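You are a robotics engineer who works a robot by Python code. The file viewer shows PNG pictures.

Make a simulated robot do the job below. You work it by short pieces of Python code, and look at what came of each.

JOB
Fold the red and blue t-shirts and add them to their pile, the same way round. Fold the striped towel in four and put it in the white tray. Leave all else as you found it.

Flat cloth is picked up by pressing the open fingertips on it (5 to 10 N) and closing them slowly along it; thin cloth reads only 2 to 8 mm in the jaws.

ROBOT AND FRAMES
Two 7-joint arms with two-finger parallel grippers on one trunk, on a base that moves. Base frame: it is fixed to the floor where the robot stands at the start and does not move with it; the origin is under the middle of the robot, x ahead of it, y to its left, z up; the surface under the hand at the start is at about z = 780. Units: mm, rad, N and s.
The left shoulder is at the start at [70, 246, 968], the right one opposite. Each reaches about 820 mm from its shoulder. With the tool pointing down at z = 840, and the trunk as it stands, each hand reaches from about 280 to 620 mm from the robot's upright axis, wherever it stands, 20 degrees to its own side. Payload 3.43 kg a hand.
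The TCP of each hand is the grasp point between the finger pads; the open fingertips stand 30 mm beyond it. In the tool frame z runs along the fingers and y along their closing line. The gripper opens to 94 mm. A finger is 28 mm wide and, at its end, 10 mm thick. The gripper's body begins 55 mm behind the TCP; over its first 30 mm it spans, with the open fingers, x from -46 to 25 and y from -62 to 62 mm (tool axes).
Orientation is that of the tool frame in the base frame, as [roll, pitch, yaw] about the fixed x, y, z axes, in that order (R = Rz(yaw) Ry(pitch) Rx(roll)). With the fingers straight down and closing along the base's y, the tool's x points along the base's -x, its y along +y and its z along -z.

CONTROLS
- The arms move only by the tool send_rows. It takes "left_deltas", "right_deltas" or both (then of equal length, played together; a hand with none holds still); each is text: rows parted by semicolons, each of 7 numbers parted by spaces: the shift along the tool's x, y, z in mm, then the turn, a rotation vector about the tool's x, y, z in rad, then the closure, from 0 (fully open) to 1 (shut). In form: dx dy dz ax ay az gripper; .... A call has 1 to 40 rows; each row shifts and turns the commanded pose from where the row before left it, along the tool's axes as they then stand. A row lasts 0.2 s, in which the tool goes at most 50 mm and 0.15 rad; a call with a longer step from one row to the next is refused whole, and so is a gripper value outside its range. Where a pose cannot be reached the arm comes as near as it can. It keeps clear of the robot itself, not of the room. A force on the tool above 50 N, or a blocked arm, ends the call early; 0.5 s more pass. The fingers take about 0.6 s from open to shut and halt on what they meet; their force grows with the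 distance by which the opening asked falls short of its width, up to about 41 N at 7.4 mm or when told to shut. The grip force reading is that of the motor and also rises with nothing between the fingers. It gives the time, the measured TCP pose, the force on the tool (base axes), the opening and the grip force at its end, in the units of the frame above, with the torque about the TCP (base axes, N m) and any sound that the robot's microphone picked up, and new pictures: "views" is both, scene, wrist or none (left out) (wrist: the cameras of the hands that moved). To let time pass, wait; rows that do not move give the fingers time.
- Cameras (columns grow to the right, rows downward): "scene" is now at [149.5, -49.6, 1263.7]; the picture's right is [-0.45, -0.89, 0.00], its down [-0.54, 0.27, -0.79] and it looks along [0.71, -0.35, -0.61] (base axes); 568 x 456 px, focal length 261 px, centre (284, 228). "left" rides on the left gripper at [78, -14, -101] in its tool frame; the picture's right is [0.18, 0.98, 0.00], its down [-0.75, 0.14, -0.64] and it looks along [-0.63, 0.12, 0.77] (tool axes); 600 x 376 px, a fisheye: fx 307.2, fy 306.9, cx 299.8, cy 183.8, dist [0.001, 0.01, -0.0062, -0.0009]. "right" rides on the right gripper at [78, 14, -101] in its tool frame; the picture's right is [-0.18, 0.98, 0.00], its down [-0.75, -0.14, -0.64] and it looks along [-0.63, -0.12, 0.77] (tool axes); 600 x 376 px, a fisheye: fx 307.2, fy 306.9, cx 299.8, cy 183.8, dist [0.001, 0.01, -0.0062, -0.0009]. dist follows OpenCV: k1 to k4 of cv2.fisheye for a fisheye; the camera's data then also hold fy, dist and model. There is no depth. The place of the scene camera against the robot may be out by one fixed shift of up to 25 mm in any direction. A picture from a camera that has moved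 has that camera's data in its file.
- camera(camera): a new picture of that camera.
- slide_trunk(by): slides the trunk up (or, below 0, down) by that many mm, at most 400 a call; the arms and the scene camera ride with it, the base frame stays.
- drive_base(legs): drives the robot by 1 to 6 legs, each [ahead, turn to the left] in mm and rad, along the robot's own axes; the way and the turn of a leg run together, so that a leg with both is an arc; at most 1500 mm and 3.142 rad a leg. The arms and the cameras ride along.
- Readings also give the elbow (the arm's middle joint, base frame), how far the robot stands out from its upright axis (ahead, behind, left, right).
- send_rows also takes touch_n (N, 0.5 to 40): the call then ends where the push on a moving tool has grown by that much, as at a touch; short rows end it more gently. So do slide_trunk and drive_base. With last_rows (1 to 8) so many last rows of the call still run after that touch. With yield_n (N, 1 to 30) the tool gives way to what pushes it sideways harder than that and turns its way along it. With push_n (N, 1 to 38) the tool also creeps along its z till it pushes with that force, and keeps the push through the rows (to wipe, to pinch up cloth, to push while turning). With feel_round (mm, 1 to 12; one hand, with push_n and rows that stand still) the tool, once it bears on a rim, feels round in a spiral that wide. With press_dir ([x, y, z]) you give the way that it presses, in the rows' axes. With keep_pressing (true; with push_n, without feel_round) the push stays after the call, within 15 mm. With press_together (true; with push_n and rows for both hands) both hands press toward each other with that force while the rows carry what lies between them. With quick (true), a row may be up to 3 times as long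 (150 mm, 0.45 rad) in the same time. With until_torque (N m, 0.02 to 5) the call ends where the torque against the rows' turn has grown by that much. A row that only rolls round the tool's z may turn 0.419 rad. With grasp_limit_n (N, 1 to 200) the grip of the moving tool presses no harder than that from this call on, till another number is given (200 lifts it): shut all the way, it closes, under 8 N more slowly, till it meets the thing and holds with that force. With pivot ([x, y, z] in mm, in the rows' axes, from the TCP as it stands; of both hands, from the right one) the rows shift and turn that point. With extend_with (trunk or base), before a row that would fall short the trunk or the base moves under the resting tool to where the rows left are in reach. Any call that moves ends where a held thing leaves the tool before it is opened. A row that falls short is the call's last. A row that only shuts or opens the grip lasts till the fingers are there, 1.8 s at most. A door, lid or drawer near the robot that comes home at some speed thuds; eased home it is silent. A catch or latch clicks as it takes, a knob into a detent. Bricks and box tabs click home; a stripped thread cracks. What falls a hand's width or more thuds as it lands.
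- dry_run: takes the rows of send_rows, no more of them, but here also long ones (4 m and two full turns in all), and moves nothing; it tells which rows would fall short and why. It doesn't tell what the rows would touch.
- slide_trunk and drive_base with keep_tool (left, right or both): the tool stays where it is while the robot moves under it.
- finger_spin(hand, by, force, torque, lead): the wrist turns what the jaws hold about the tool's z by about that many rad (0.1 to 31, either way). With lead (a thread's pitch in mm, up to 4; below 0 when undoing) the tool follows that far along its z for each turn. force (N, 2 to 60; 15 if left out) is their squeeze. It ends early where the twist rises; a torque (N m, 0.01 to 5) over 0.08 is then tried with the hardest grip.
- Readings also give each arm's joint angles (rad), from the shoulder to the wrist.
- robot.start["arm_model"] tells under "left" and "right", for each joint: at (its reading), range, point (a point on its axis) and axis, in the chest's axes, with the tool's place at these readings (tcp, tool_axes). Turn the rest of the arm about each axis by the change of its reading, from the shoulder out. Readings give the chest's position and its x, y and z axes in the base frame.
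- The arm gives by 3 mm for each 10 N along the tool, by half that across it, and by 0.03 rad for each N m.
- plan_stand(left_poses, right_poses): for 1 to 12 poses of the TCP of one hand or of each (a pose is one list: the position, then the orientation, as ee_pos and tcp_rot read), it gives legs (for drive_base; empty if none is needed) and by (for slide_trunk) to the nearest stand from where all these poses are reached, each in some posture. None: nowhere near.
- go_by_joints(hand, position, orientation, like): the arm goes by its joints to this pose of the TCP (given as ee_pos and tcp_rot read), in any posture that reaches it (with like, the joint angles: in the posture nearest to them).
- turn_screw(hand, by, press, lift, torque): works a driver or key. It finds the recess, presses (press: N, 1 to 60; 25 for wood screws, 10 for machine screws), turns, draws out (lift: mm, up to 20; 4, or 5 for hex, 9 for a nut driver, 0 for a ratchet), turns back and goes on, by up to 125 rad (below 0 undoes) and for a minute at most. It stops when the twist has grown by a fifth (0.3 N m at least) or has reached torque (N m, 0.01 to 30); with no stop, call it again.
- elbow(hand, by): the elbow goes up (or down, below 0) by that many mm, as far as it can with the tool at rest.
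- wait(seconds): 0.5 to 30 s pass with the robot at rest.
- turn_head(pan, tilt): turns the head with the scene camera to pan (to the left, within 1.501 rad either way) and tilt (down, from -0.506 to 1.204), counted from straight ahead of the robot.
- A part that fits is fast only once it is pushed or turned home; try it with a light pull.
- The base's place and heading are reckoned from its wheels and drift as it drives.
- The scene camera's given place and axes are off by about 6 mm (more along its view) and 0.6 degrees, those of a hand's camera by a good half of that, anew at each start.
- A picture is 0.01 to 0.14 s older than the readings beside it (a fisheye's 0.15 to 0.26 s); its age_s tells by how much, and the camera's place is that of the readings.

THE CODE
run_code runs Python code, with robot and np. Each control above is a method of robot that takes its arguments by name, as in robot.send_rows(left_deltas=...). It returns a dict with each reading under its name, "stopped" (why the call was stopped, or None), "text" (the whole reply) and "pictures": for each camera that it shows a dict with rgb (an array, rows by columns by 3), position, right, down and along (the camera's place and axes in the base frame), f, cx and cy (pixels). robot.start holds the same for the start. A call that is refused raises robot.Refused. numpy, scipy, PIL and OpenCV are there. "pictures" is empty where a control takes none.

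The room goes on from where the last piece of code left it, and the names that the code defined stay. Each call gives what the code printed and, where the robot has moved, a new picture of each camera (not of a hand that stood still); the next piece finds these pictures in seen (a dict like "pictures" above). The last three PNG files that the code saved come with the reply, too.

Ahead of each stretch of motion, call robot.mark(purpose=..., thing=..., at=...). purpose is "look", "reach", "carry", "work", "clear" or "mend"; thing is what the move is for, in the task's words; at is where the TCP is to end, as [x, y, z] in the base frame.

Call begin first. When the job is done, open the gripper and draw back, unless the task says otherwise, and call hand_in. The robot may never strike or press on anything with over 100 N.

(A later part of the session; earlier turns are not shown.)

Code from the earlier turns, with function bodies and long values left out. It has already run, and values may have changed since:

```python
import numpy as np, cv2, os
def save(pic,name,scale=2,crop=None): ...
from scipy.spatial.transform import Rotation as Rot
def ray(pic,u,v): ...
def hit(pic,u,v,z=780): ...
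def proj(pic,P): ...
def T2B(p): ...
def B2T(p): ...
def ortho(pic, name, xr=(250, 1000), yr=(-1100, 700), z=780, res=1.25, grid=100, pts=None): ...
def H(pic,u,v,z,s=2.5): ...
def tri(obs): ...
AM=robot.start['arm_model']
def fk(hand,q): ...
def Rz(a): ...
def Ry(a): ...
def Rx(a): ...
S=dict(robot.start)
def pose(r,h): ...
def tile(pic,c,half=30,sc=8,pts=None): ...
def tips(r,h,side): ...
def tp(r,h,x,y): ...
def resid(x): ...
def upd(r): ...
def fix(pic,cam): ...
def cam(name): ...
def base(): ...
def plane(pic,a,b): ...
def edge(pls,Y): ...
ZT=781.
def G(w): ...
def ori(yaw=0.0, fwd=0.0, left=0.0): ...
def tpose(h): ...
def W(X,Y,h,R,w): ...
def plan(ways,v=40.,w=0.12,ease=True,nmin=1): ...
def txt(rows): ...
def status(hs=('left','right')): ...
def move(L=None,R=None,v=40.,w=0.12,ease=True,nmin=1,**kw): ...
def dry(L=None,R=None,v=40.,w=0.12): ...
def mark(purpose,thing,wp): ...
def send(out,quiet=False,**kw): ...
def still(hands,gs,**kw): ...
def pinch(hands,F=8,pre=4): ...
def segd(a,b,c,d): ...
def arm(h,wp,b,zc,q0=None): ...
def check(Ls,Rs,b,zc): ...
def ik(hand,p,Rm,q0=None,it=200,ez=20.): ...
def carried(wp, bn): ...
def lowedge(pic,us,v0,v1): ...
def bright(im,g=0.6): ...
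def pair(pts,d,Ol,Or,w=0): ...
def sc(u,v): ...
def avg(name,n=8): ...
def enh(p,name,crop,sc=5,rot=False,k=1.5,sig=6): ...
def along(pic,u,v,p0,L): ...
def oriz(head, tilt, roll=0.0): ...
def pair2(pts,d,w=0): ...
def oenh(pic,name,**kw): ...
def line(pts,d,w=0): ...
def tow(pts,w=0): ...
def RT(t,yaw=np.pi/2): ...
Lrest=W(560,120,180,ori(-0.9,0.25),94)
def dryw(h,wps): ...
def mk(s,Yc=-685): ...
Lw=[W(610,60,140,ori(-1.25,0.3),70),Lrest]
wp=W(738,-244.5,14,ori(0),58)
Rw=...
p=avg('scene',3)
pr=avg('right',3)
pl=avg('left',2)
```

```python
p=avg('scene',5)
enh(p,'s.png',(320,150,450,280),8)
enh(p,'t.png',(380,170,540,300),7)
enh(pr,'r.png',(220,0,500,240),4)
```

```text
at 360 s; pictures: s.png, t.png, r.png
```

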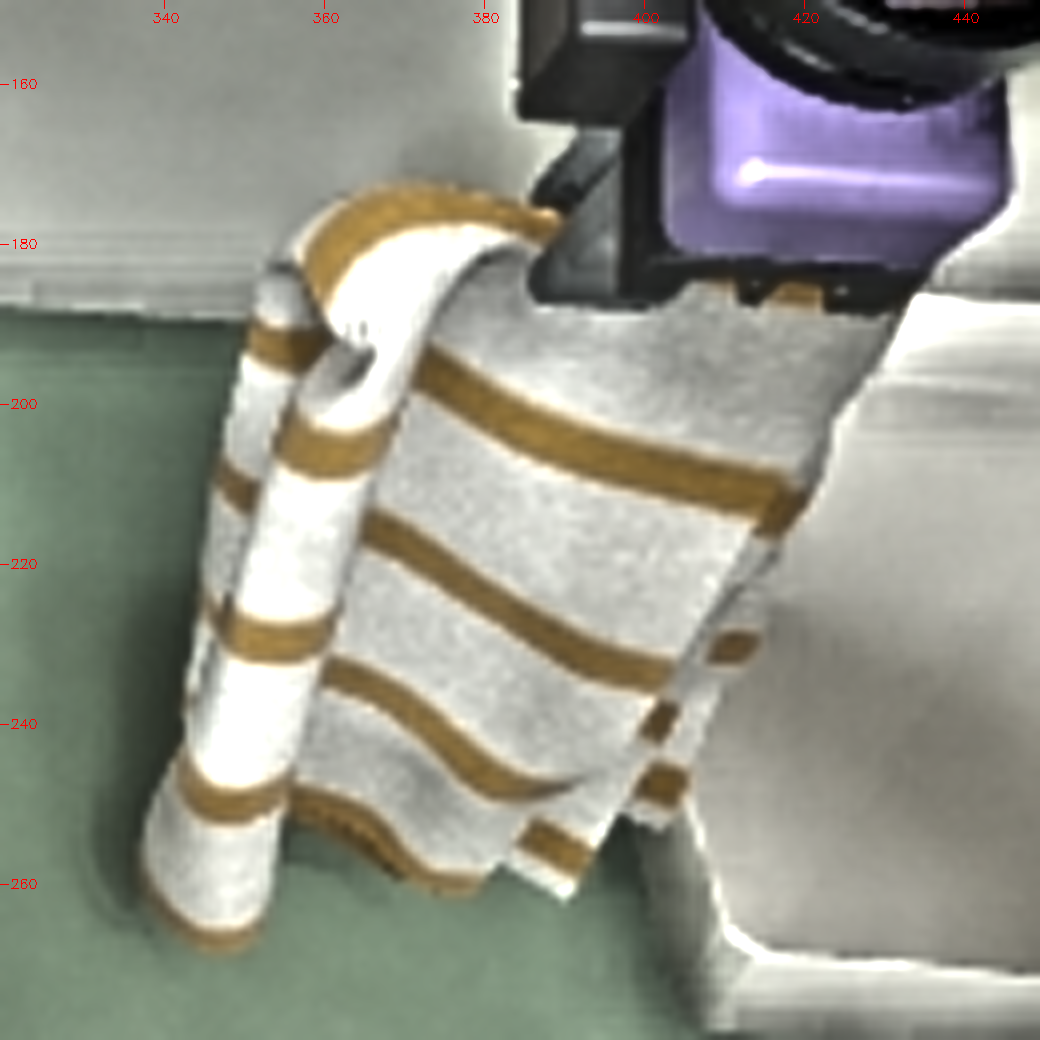

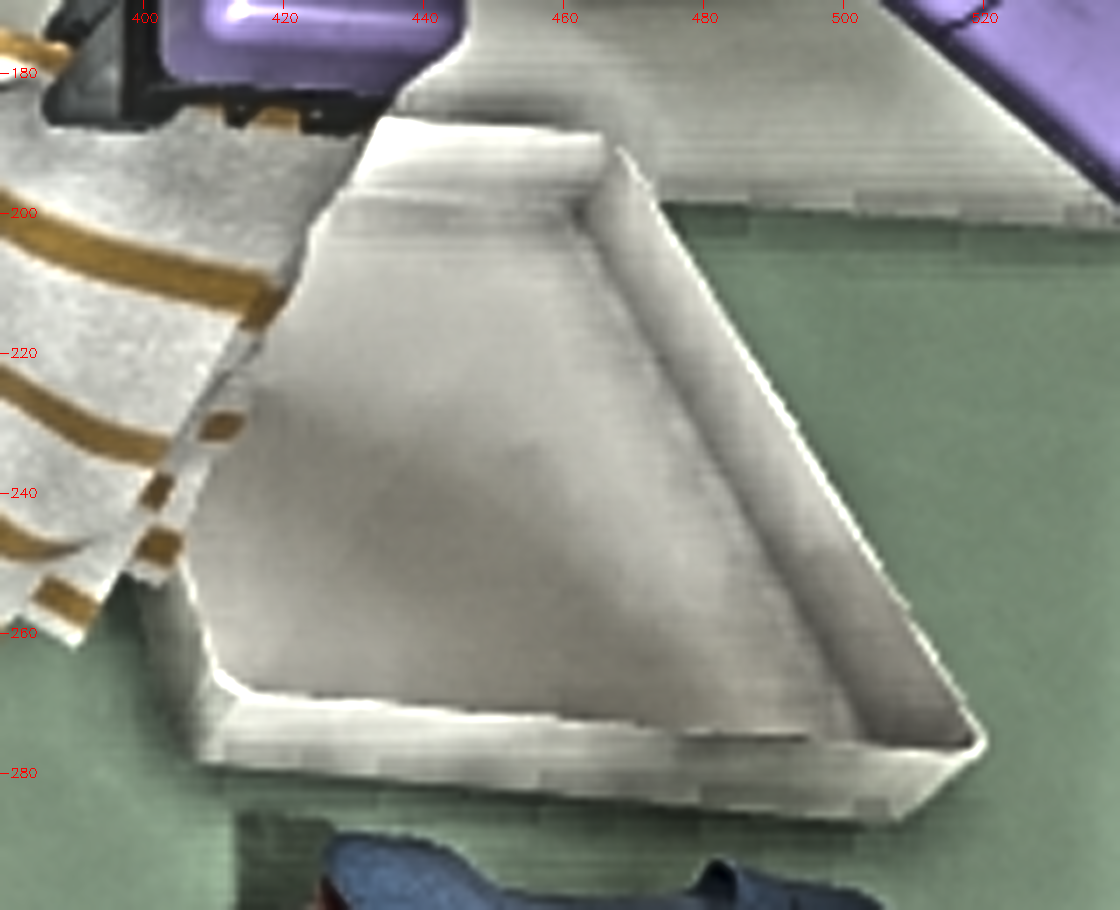

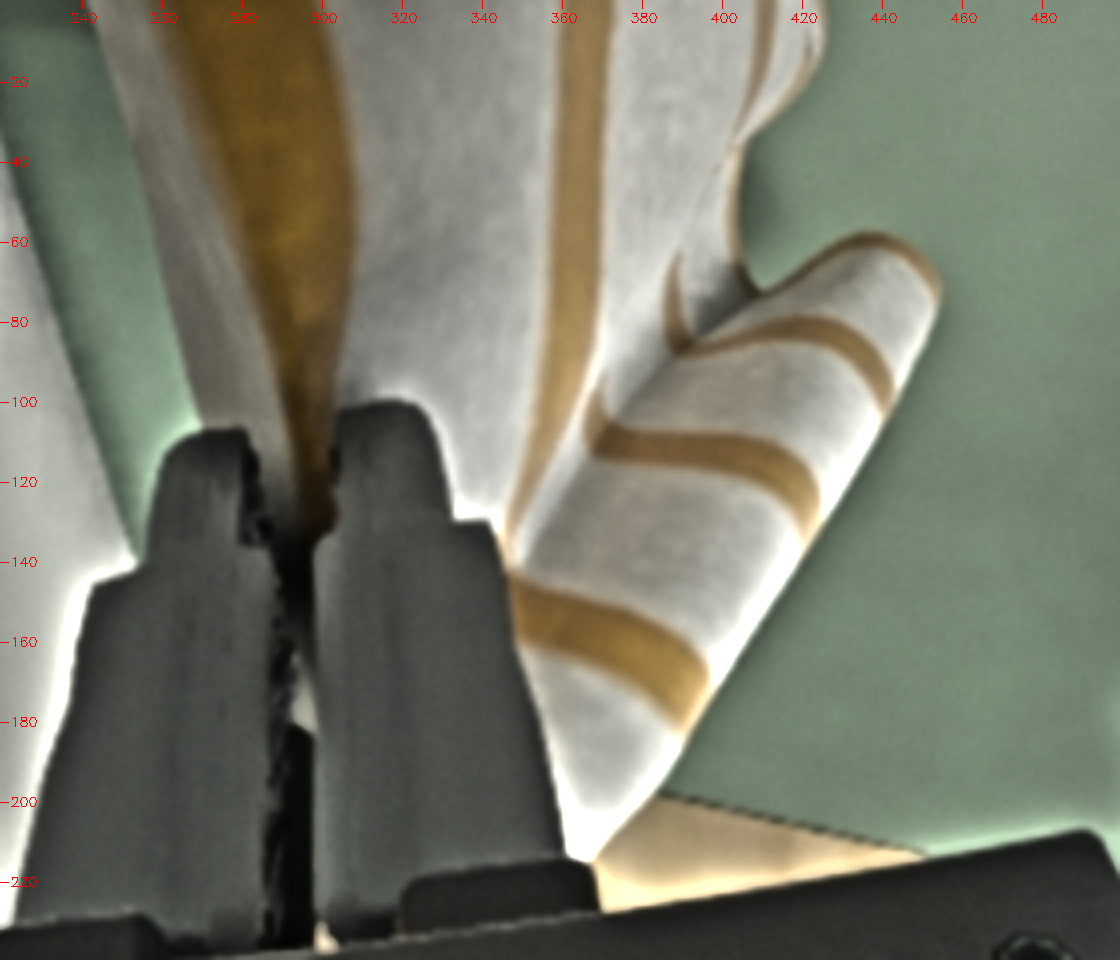

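```python
for n,u,v,z in [('near-left foot',408.5,278,781),('near-right foot',508,287,781),('far-right floor',461,199,785),('right floor near',503,273,785),('far-left floor',392,196,785)]:
    print(n,B2T(hit(p,u,v,z)).round(0))
for z in (826,836,846):
    print(z,[B2T(hit(p,u,v,z)).round(0)[:2].tolist() for u,v in [(410.5,268),(521,276.5),(467,188.5),(388,184)]])
print('curl tip',tri([(p,347,268),(pr,446,61)]))
print('concave',tri([(p,357,253),(pr,408,72)]))
print('stripe2 curl',tri([(p,361,206),(pr,385,168)]))
print(p['position'],B2T(np.array(p['position'])))
print(B2T(hit(p,391,262,781+75)),B2T(hit(p,378,261,781+75)),B2T(hit(p,403,253,781+75)))
```

```text
near-left foot [ 772. -565.  781.]
near-right foot [ 774. -819.  781.]
far-right floor [1128. -819.  785.]
right floor near [ 816. -823.  785.]
far-left floor [1116. -578.  785.]
826 [[772.0, -554.0], [778.0, -825.0], [1136.0, -822.0], [1129.0, -554.0]]
836 [[764.0, -549.0], [770.0, -815.0], [1122.0, -812.0], [1115.0, -549.0]]
846 [[756.0, -544.0], [762.0, -805.0], [1108.0, -802.0], [1101.0, -544.0]]
curl tip (array([ 732.2, -387.9,  851.3]), [2.336595213458449, 2.3365952134583607])
concave (array([ 756.3, -396.8,  897.8]), [10.050768117189573, 10.050768117189623])
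stripe2 curl (array([ 743.6, -379.4, 1043.9]), [0.43199028630330755, 0.43199028630316844])
[ 195.4 -396.2 1380.8] [ 348.8 -271.  1380.8]
[ 761.7 -494.7  856. ] [ 761.  -463.1  856. ] [ 794.2 -530.   856. ]
at 360 s; pictures: none, as the robot has not moved
```

```python
Rw=[W(795,-555,312,RT(0.8),0),W(825,-655,305,RT(1.1),0),W(880,-680,278,RT(1.3),0)]
q=np.array(S['right_joint angles'])
for wp in Rw:
    q,e,P,c=arm('right',wp,base(),1118,q); print(round(e),np.round(q,2),P[3].round(0),P[5].round(0))
print(B2T(hit(p,510,139,1140)).round(0),B2T(hit(p,302,130,1140)).round(0))
mark('carry','striped towel',Rw[-1])
move(R=Rw,v=28,w=0.1)
p=avg('scene',4); pr=avg('right',3)
save(p,'s.png',2); save(pr,'r.png',1.7); enh(p,'t.png',(370,130,560,300),6)
```

```text
0 [ 1.6  1.1  1.9  2.  -1.5 -1.6 -0.2] [ 421. -788. 1138.] [ 637. -555. 1246.]
0 [ 2.   1.4  1.4  2.  -1.9 -1.  -0.5] [ 341. -820. 1138.] [ 629. -655. 1186.]
0 [ 1.9  1.4  1.2  1.9 -2.5 -0.6 -0.2] [ 361. -815. 1138.] [ 668. -680. 1118.]
[ 861. -649. 1140.] [ 848. -252. 1140.]
right tip [ 880.  -679.8  277.8] F [ 1.4 -1.4 -1.4] w 7.6 ff 27.4 elb [ 361. -815. 1100.] q [1.17, 1.38, 2.0, 1.88, -2.41, -0.69, -0.39]
at 363 s; pictures: scene, right, s.png, r.png, t.png
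```

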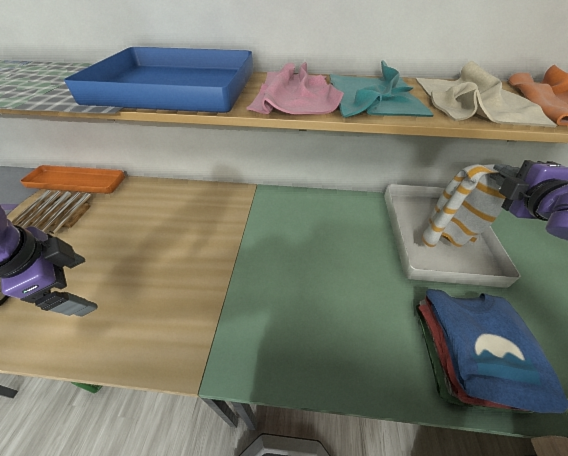

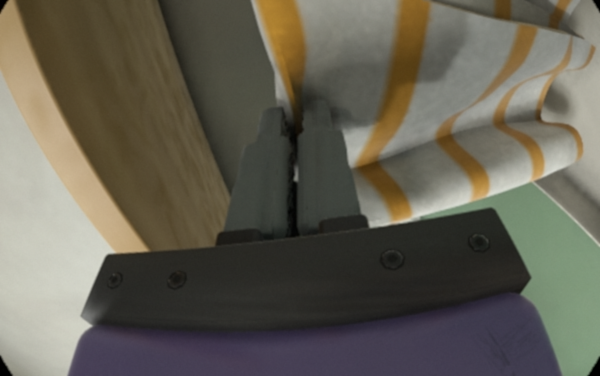

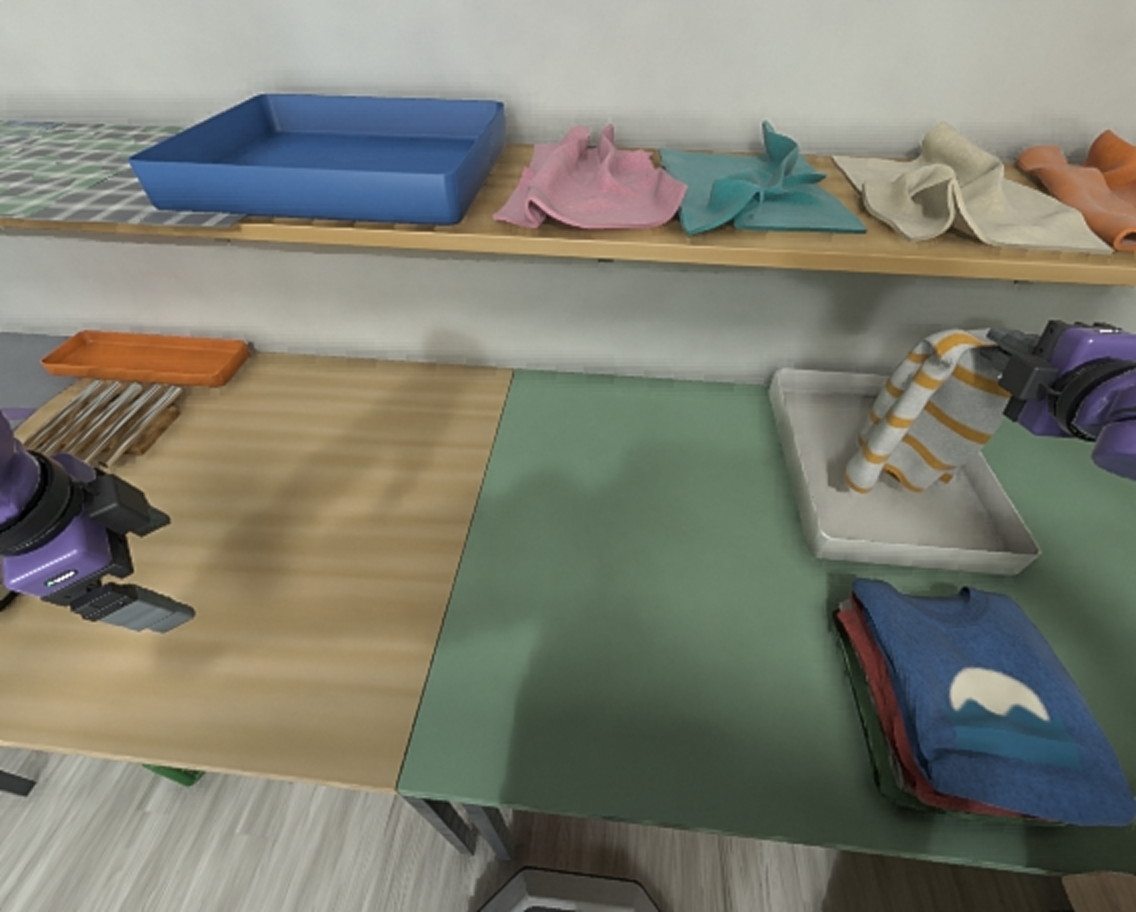

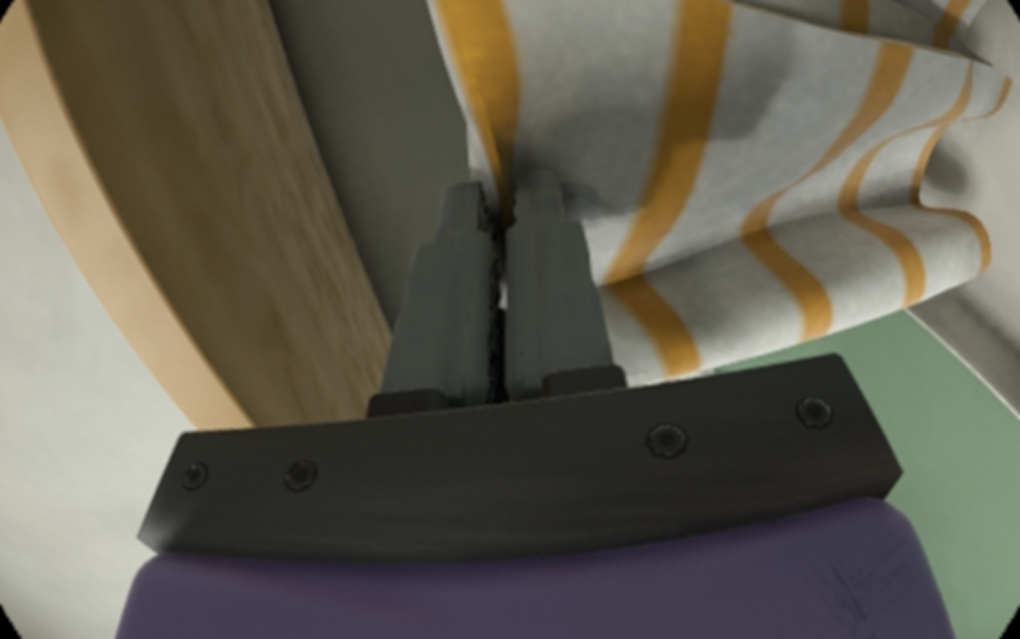

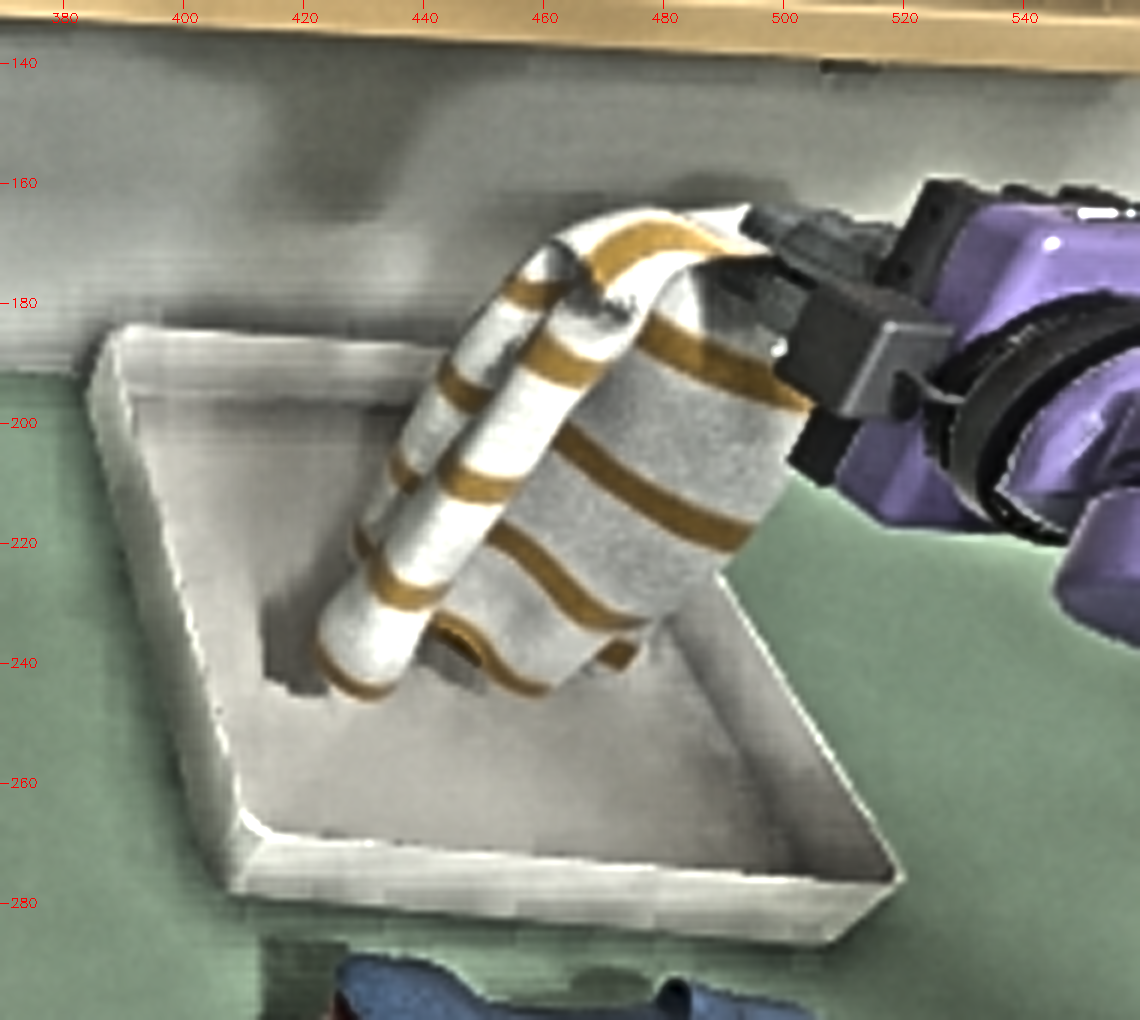

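```python
print('curl tip',tri([(p,432,246),(pr,581,147)]))
print('concave',tri([(p,442,233),(pr,540,119)]))
print('right corner',tri([(p,461,245),(pr,594,47)]))
# shelf underside front edge from the right camera, against the scene camera's plane
for u,v in [(22,5),(68,130),(110,205),(143,247)]:
    print([B2T(hit(pr,u,v,z)).round(0).tolist() for z in (1135,1145,1155)])
print([B2T(hit(p,500,138.5,z)).round(0).tolist() for z in (1135,1145,1155)])
print(S['right_joint angles'])
def top(wp):
    pt,R,_=wp; out=[]
    for back,hw in((85,62),(135,62),(165,42),(220,50)):
        c=pt-back*R[:,2]; up=R[:,1]*np.sign(R[2,1]); out.append((c+hw*up)[[0,2]].round(0).tolist())
    return out
for X,h,t in[(930,250,1.35),(980,243,1.38),(1030,240,1.38),(1030,225,1.3),(1000,200,1.2),(970,170,1.05),(940,140,0.9)]:
    print(X,h,t,top(W(X,-685,h,RT(t),0)))
```

```text
curl tip (array([ 844.5, -623. ,  836.8]), [0.19991779636742318, 0.199917796367564])
concave (array([ 870.8, -642. ,  869. ]), [4.0127950147176525, 4.012795014717635])
right corner (array([ 858.1, -704.3,  835.2]), [0.9773825098969702, 0.977382509897167])
[[845.0, -772.0, 1135.0], [862.0, -775.0, 1145.0], [879.0, -779.0, 1155.0]]
[[840.0, -730.0, 1135.0], [856.0, -726.0, 1145.0], [872.0, -722.0, 1155.0]]
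[[837.0, -701.0, 1135.0], [853.0, -691.0, 1145.0], [868.0, -682.0, 1155.0]]
[[838.0, -677.0, 1135.0], [854.0, -663.0, 1145.0], [869.0, -649.0, 1155.0]]
[[872.0, -638.0, 1135.0], [850.0, -623.0, 1145.0], [829.0, -609.0, 1155.0]]
[1.169, 1.375, 2.005, 1.885, -2.41, -0.691, -0.386]
930 250 1.35 [[861.0, 1110.0], [812.0, 1121.0], [778.0, 1108.0], [726.0, 1128.0]]
980 243 1.38 [[908.0, 1101.0], [859.0, 1110.0], [826.0, 1097.0], [773.0, 1115.0]]
1030 240 1.38 [[958.0, 1098.0], [909.0, 1107.0], [876.0, 1094.0], [823.0, 1112.0]]
1030 225 1.3 [[965.0, 1088.0], [917.0, 1102.0], [882.0, 1091.0], [831.0, 1113.0]]
1000 200 1.2 [[943.0, 1070.0], [897.0, 1088.0], [861.0, 1080.0], [813.0, 1107.0]]
970 170 1.05 [[927.0, 1047.0], [884.0, 1072.0], [848.0, 1070.0], [804.0, 1104.0]]
940 140 0.9 [[912.0, 1022.0], [873.0, 1053.0], [837.0, 1056.0], [799.0, 1097.0]]
at 363 s; pictures: none, as the robot has not moved
```

```python
def ikmin(h,wp,b,zc,q0):
    # least-motion IK, as the robot seems to do
    m=AM[h]; Rb=Rz(b[2]); o=np.array([b[0],b[1],zc]); pp=Rb.T@(wp[0]-30*wp[1][:,2]-o); Rm=Rb.T@wp[1]; q=np.array(q0,float)
    for k in range(100):
        P,R,pts,axs=fk(h,q); e=np.r_[pp-P,200*Rot.from_matrix(Rm@R.T).as_rotvec()]
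        J=np.vstack([np.cross(axs,P-pts).T,200*axs.T]); dq=np.linalg.solve(J.T@J+30*np.eye(7),J.T@e); q+=dq*min(1,0.05/(np.abs(dq).max()+1e-9))
    return q,pts@Rb.T+o
def vise(P): return min(segd(P[1],P[3],np.array([260,Y,990.]),np.array([375,Y,990.]))-60-22 for Y in (-620,-680,-720,-760))
for hd in (0,0.1):
  q=np.array(S['right_joint angles']); q2=q.copy()
  for X,h,t,k in[(880,278,1.3,0),(930,250,1.33,.5),(980,241,1.37,1),(1030,237,1.38,1),(1070,236,1.38,0),(1020,195,1.2,0),(970,150,1.0,0),(920,105,0.8,0),(870,60,0.55,0),(825,22,0.3,0)]:
    wp=W(X,-685,h,Rz(hd*k)@RT(t),0); q,P=ikmin('right',wp,base(),1118,q); q2,e,P2,_=arm('right',wp,base(),1118,q2)
    print(X,q.round(2),P[3].round(0),'vise %.0f'%vise(P),'| best',P2[3].round(0),'%.0f'%vise(P2),round(e))
```

```text
880 [ 1.2  1.4  2.   1.9 -2.4 -0.7 -0.4] [ 359. -815. 1097.] vise 29 | best [ 359. -815. 1138.] 52 0
930 [ 1.1  1.2  2.   1.6 -2.5 -0.6 -0.4] [ 400. -797. 1076.] vise 10 | best [ 405. -797. 1138.] 52 0
980 [ 1.2  1.   2.   1.4 -2.6 -0.5 -0.5] [ 440. -770. 1062.] vise 7 | best [ 444. -774. 1116.] 45 0
1030 [ 1.3  0.8  1.9  1.1 -2.6 -0.3 -0.6] [ 482. -734. 1064.] vise 18 | best [ 486. -737. 1110.] 43 0
1070 [ 1.4  0.7  1.7  0.8 -2.3 -0.2 -0.8] [ 519. -691. 1085.] vise 32 | best [ 523. -689. 1115.] 46 0
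1020 [ 1.4  0.9  1.6  1.1 -2.2 -0.4 -0.7] [ 485. -736. 1087.] vise 32 | best [ 492. -729. 1138.] 54 0
970 [ 1.4  1.   1.6  1.3 -2.  -0.6 -0.8] [ 460. -760. 1091.] vise 31 | best [ 468. -754. 1138.] 53 0
920 [ 1.4  1.1  1.6  1.4 -1.8 -0.8 -0.8] [ 443. -774. 1093.] vise 30 | best [ 452. -767. 1138.] 53 0
870 [ 1.4  1.1  1.5  1.4 -1.6 -1.  -0.8] [ 438. -777. 1093.] vise 30 | best [ 449. -770. 1138.] 53 0
825 [ 1.4  1.1  1.5  1.4 -1.4 -1.2 -0.8] [ 445. -772. 1090.] vise 29 | best [ 458. -762. 1138.] 53 0
880 [ 1.2  1.4  2.   1.9 -2.4 -0.7 -0.4] [ 359. -815. 1097.] vise 29 | best [ 359. -815. 1138.] 52 0
930 [ 1.2  1.2  2.   1.6 -2.5 -0.5 -0.5] [ 397. -799. 1079.] vise 12 | best [ 402. -799. 1138.] 52 0
980 [ 1.2  1.1  1.9  1.4 -2.4 -0.3 -0.7] [ 437. -775. 1073.] vise 14 | best [ 441. -776. 1120.] 47 0
1030 [ 1.4  0.9  1.7  1.1 -2.2 -0.2 -0.9] [ 482. -739. 1086.] vise 31 | best [ 485. -738. 1116.] 45 0
1070 [ 1.4  0.7  1.8  0.8 -2.3 -0.2 -0.9] [ 519. -690. 1080.] vise 29 | best [ 523. -689. 1115.] 46 0
1020 [ 1.4  0.9  1.8  1.1 -2.2 -0.5 -0.8] [ 484. -736. 1078.] vise 27 | best [ 492. -729. 1138.] 54 0
970 [ 1.4  1.   1.7  1.3 -2.  -0.7 -0.8] [ 459. -760. 1082.] vise 24 | best [ 468. -754. 1138.] 53 0
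920 [ 1.4  1.1  1.7  1.4 -1.8 -0.8 -0.8] [ 441. -773. 1083.] vise 23 | best [ 452. -767. 1138.] 53 0
870 [ 1.4  1.1  1.6  1.4 -1.6 -1.1 -0.8] [ 437. -777. 1083.] vise 22 | best [ 449. -770. 1138.] 53 0
825 [ 1.4  1.1  1.6  1.4 -1.4 -1.3 -0.8] [ 443. -772. 1081.] vise 22 | best [ 458. -762. 1138.] 53 0
at 363 s; pictures: none, as the robot has not moved
```

```python
Rw=[W(925,-675,252,RT(1.34),0),W(980,-670,241,RT(1.37),0),W(1060,-665,237,RT(1.38),0)]
mark('carry','striped towel',Rw[-1])
upd(robot.elbow(hand='right',by=40)); status()
move(R=Rw,v=20,w=0.08)
p=avg('scene',4); pr=avg('right',3)
save(pr,'r.png',1.7); enh(p,'t.png',(370,120,560,300),6)
```

```text
left tip [560.7 119.6 180.4] F [ 0.3 -0.4 -0.2] w 92.7 ff 0.0 elb [ 199.  237. 1113.] q [1.74, 1.92, 1.61, 2.38, -1.0, -1.85, 0.14]
right tip [ 880.5 -679.5  277.6] F [ 1.1 -1.2 -2. ] w 7.6 ff 27.2 elb [ 362. -816. 1122.] q [1.54, 1.39, 1.59, 1.88, -2.47, -0.65, -0.28]
right tip [1060.  -665.2  237.3] F [ 1.6 -1.2 -1.5] w 7.6 ff 26.7 elb [ 513. -707. 1101.] q [1.51, 0.74, 1.49, 0.94, -2.72, -0.25, -0.22]
at 368 s; pictures: scene, right, r.png, t.png
```

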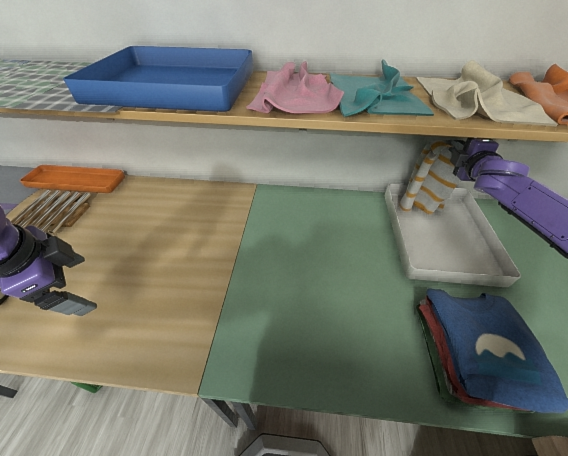

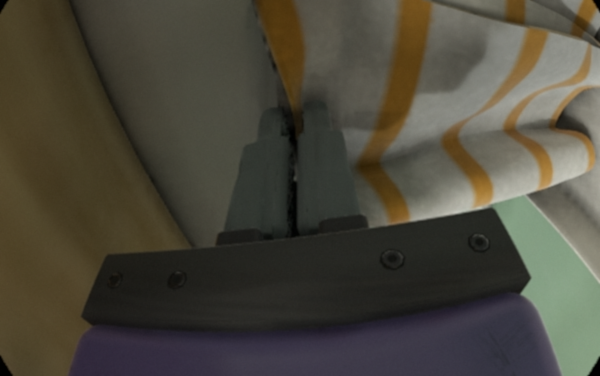

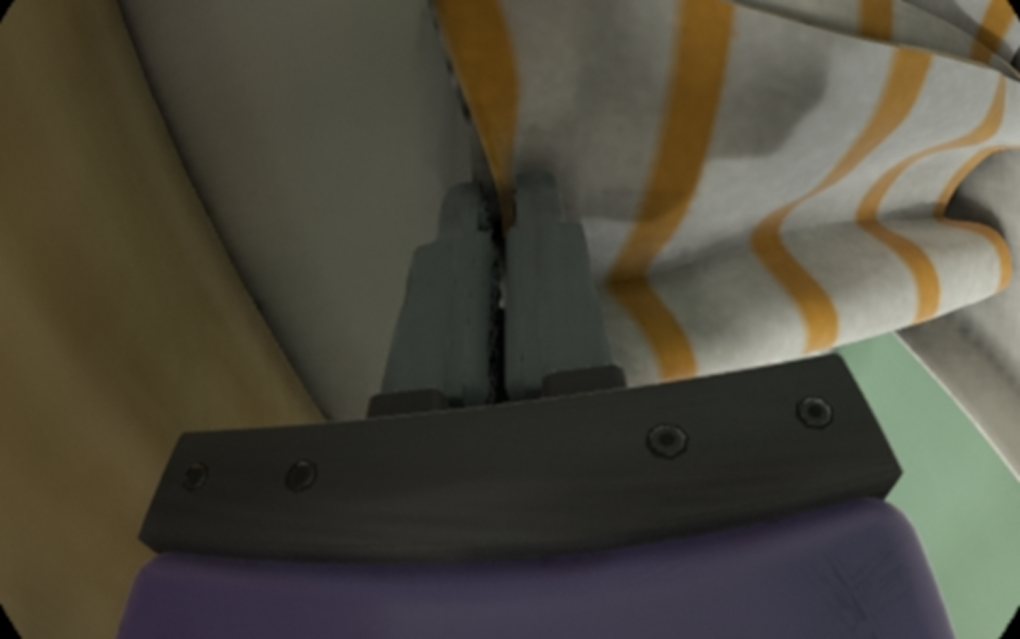

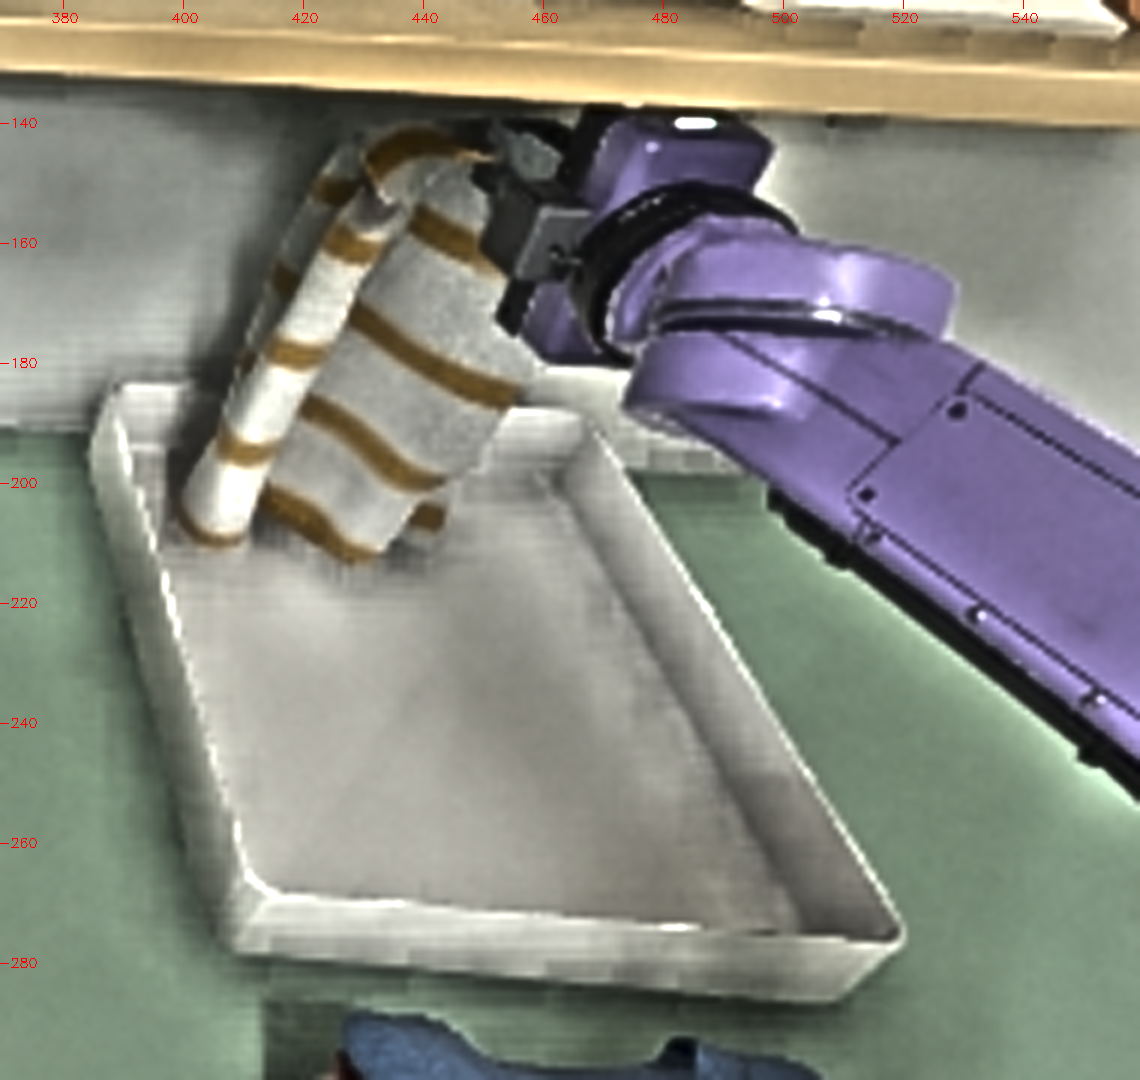

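```python
print('curl tip',tri([(p,407,211),(pr,595,163)])); print(B2T(hit(p,429,213,790)).round(0),B2T(hit(p,441,209,790)).round(0))
Rw=[W(1045,-675,224,RT(1.35),0),W(1010,-690,208,RT(1.28),0),W(965,-698,175,RT(1.1),0)]
for wp in Rw: print(top(wp))
mark('carry','striped towel',W(825,-695,22,RT(0.3),0))
move(R=Rw,v=18,w=0.08)
p=avg('scene',4); pr=avg('right',3)
save(pr,'r.png',1.7); enh(p,'t.png',(370,140,540,300),7)
```

```text
curl tip (array([1022.8, -605.6,  798.7]), [0.1513387062126659, 0.15133870621298653])
[1032. -681.  790.] [1057. -727.  790.]
[[976.0, 1084.0], [927.0, 1095.0], [893.0, 1082.0], [841.0, 1102.0]]
[[946.0, 1073.0], [898.0, 1087.0], [864.0, 1077.0], [814.0, 1100.0]]
[[917.0, 1050.0], [873.0, 1072.0], [837.0, 1068.0], [792.0, 1100.0]]
right tip [ 965.5 -698.   175.5] F [ 1.5 -1.  -1. ] w 7.6 ff 26.8 elb [ 449. -771. 1129.] q [1.69, 1.04, 1.22, 1.38, -2.23, -0.44, -0.46]
at 370 s; pictures: scene, right, r.png, t.png
```

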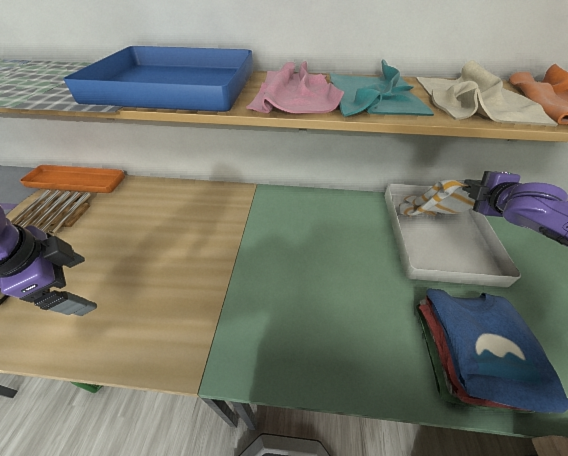

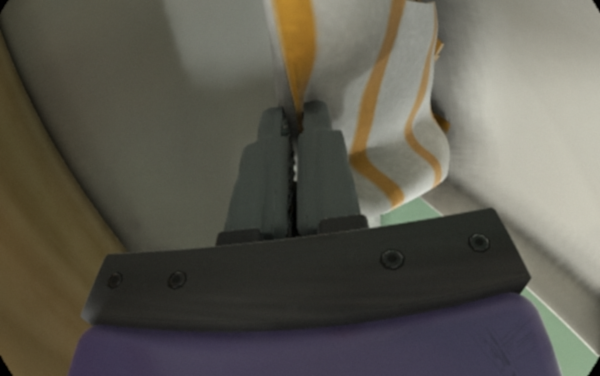

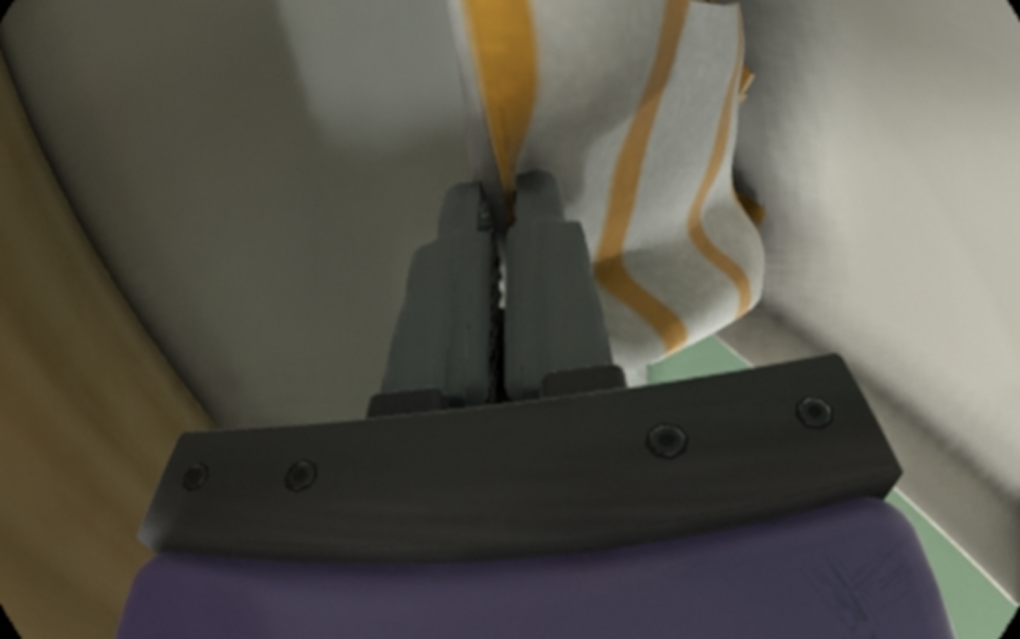

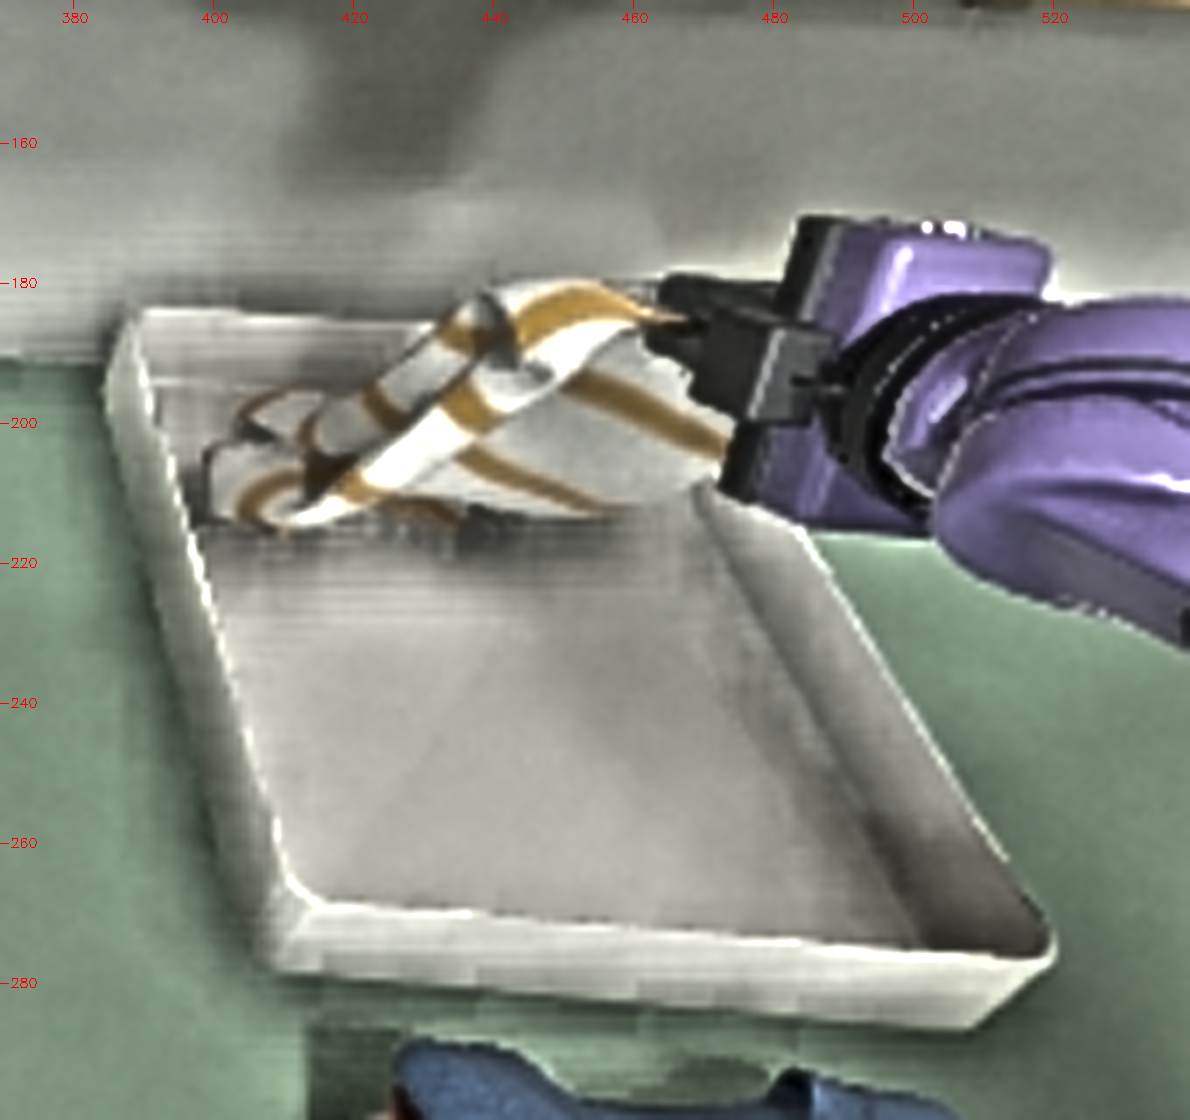

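```python
Rw=[W(925,-700,158,RT(0.98),0),W(878,-698,112,RT(0.75),0)]
for wp in Rw: print(top(wp))
move(R=Rw,v=20,w=0.08)
p=avg('scene',4); pr=avg('right',3)
save(pr,'r.png',1.7); enh(p,'t.png',(370,150,540,300),7)
```

```text
[[889.0, 1038.0], [847.0, 1066.0], [811.0, 1066.0], [770.0, 1103.0]]
[[865.0, 997.0], [831.0, 1034.0], [796.0, 1042.0], [765.0, 1088.0]]
right tip [ 877.4 -698.3  112.7] F [ 1.  -0.6 -0.9] w 7.4 ff 25.6 elb [ 417. -792. 1141.] q [1.84, 1.16, 1.05, 1.58, -1.7, -0.74, -0.74]
at 372 s; pictures: scene, right, r.png, t.png
```

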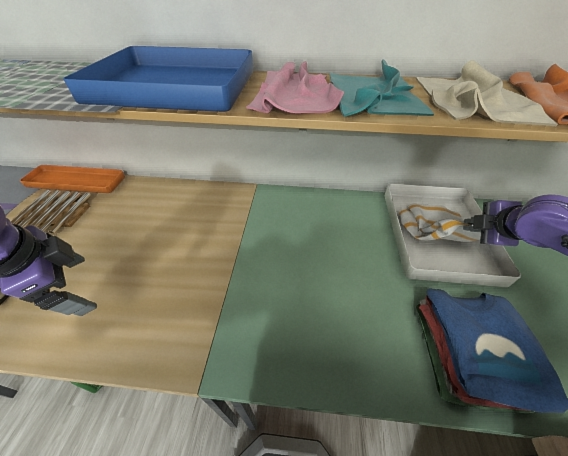

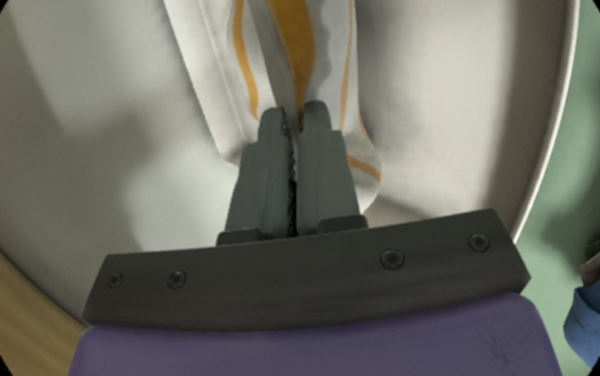

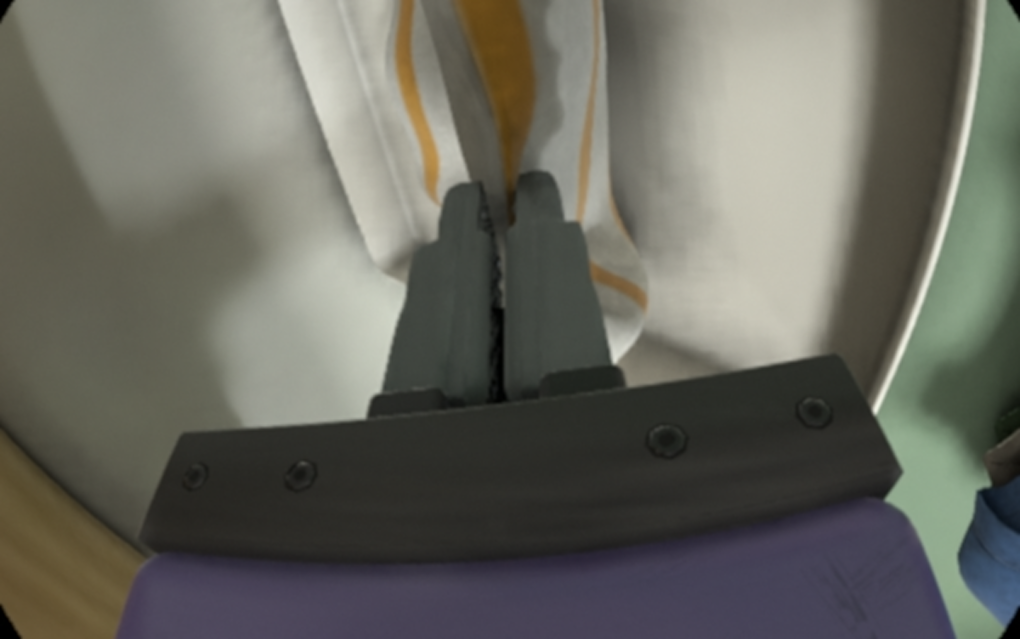

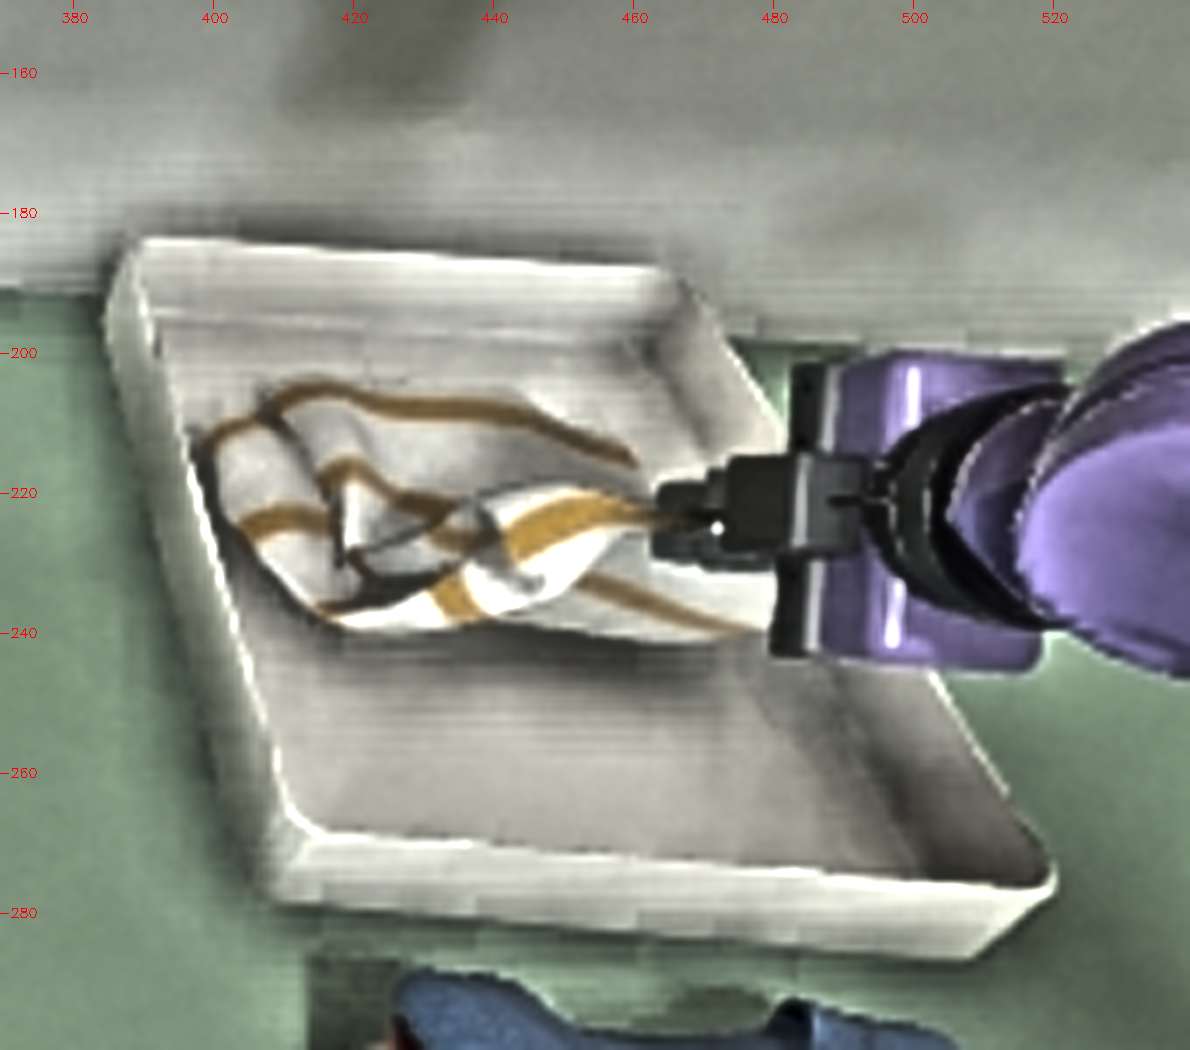

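```python
for u,v in[(399,213),(416,203),(444,205),(461,213),(405,224),(418,216),(417,237)]: print(u,v,B2T(hit(p,u,v,797)).round(0))
for u,v in[(163,0),(220,155)]: print('r',B2T(hit(pr,u,v,797)).round(0))
def low(wp):
    pt,R,_=wp; out=[]
    for back,hw in((0,17),(40,25),(85,62),(135,62)):
        c=pt-back*R[:,2]; up=R[:,1]*np.sign(R[2,1]); x=(c-hw*up); out.append([round(x[0]),round(x[2]-ZT)])
    return out
for X,h,t in[(850,75,.6),(832,40,.5),(825,26,.45),(820,26,.4)]: print(X,h,t,low(W(X,-690,h,RT(t),0)))
ortho(p,'o.png',(740,1160),(-860,-520),797,0.45,50)
```

```text
399 213 [1012. -579.  797.]
416 203 [1070. -646.  797.]
444 205 [1071. -738.  797.]
461 213 [1036. -781.  797.]
405 224 [ 962. -588.  797.]
418 216 [1005. -637.  797.]
417 237 [ 910. -612.  797.]
r [1195. -777.  797.]
r [1190. -515.  797.]
850 75 0.6 [[836, 65], [807, 94], [751, 110], [723, 151]]
832 40 0.5 [[817, 32], [791, 63], [737, 85], [713, 129]]
825 26 0.45 [[810, 19], [785, 51], [732, 76], [710, 121]]
820 26 0.4 [[804, 19], [781, 53], [730, 80], [710, 126]]
at 372 s; pictures: o.png
```

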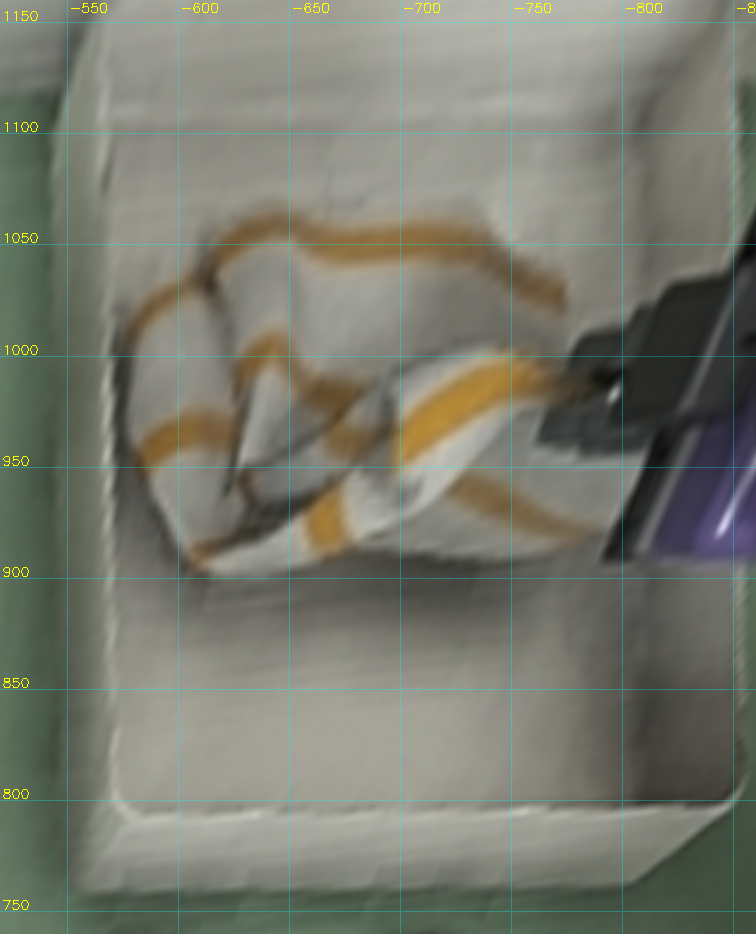

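```python
Rw=[W(842,-693,72,RT(0.55),0),W(824,-688,38,RT(0.4),0),W(822,-686,24,RT(0.33),0)]
for wp in Rw: print(low(wp))
mark('carry','striped towel',Rw[-1])
move(R=Rw,v=18,w=0.08)
p=avg('scene',4); pr=avg('right',3)
save(pr,'r.png',1.7); enh(p,'t.png',(370,160,540,300),7)
ortho(p,'o.png',(740,1160),(-860,-520),800,0.45,50)
```

```text
[[828, 63], [800, 93], [745, 112], [719, 155]]
[[808, 31], [785, 65], [734, 92], [714, 138]]
[[806, 18], [785, 54], [736, 84], [720, 132]]
right tip [ 821.8 -686.    24.9] F [ 0.4 -0.2  0.7] w 7.1 ff 24.8 elb [ 449. -771. 1134.] q [1.76, 1.03, 1.01, 1.45, -1.29, -1.04, -0.84]
at 374 s; pictures: scene, right, r.png, t.png, o.png
```

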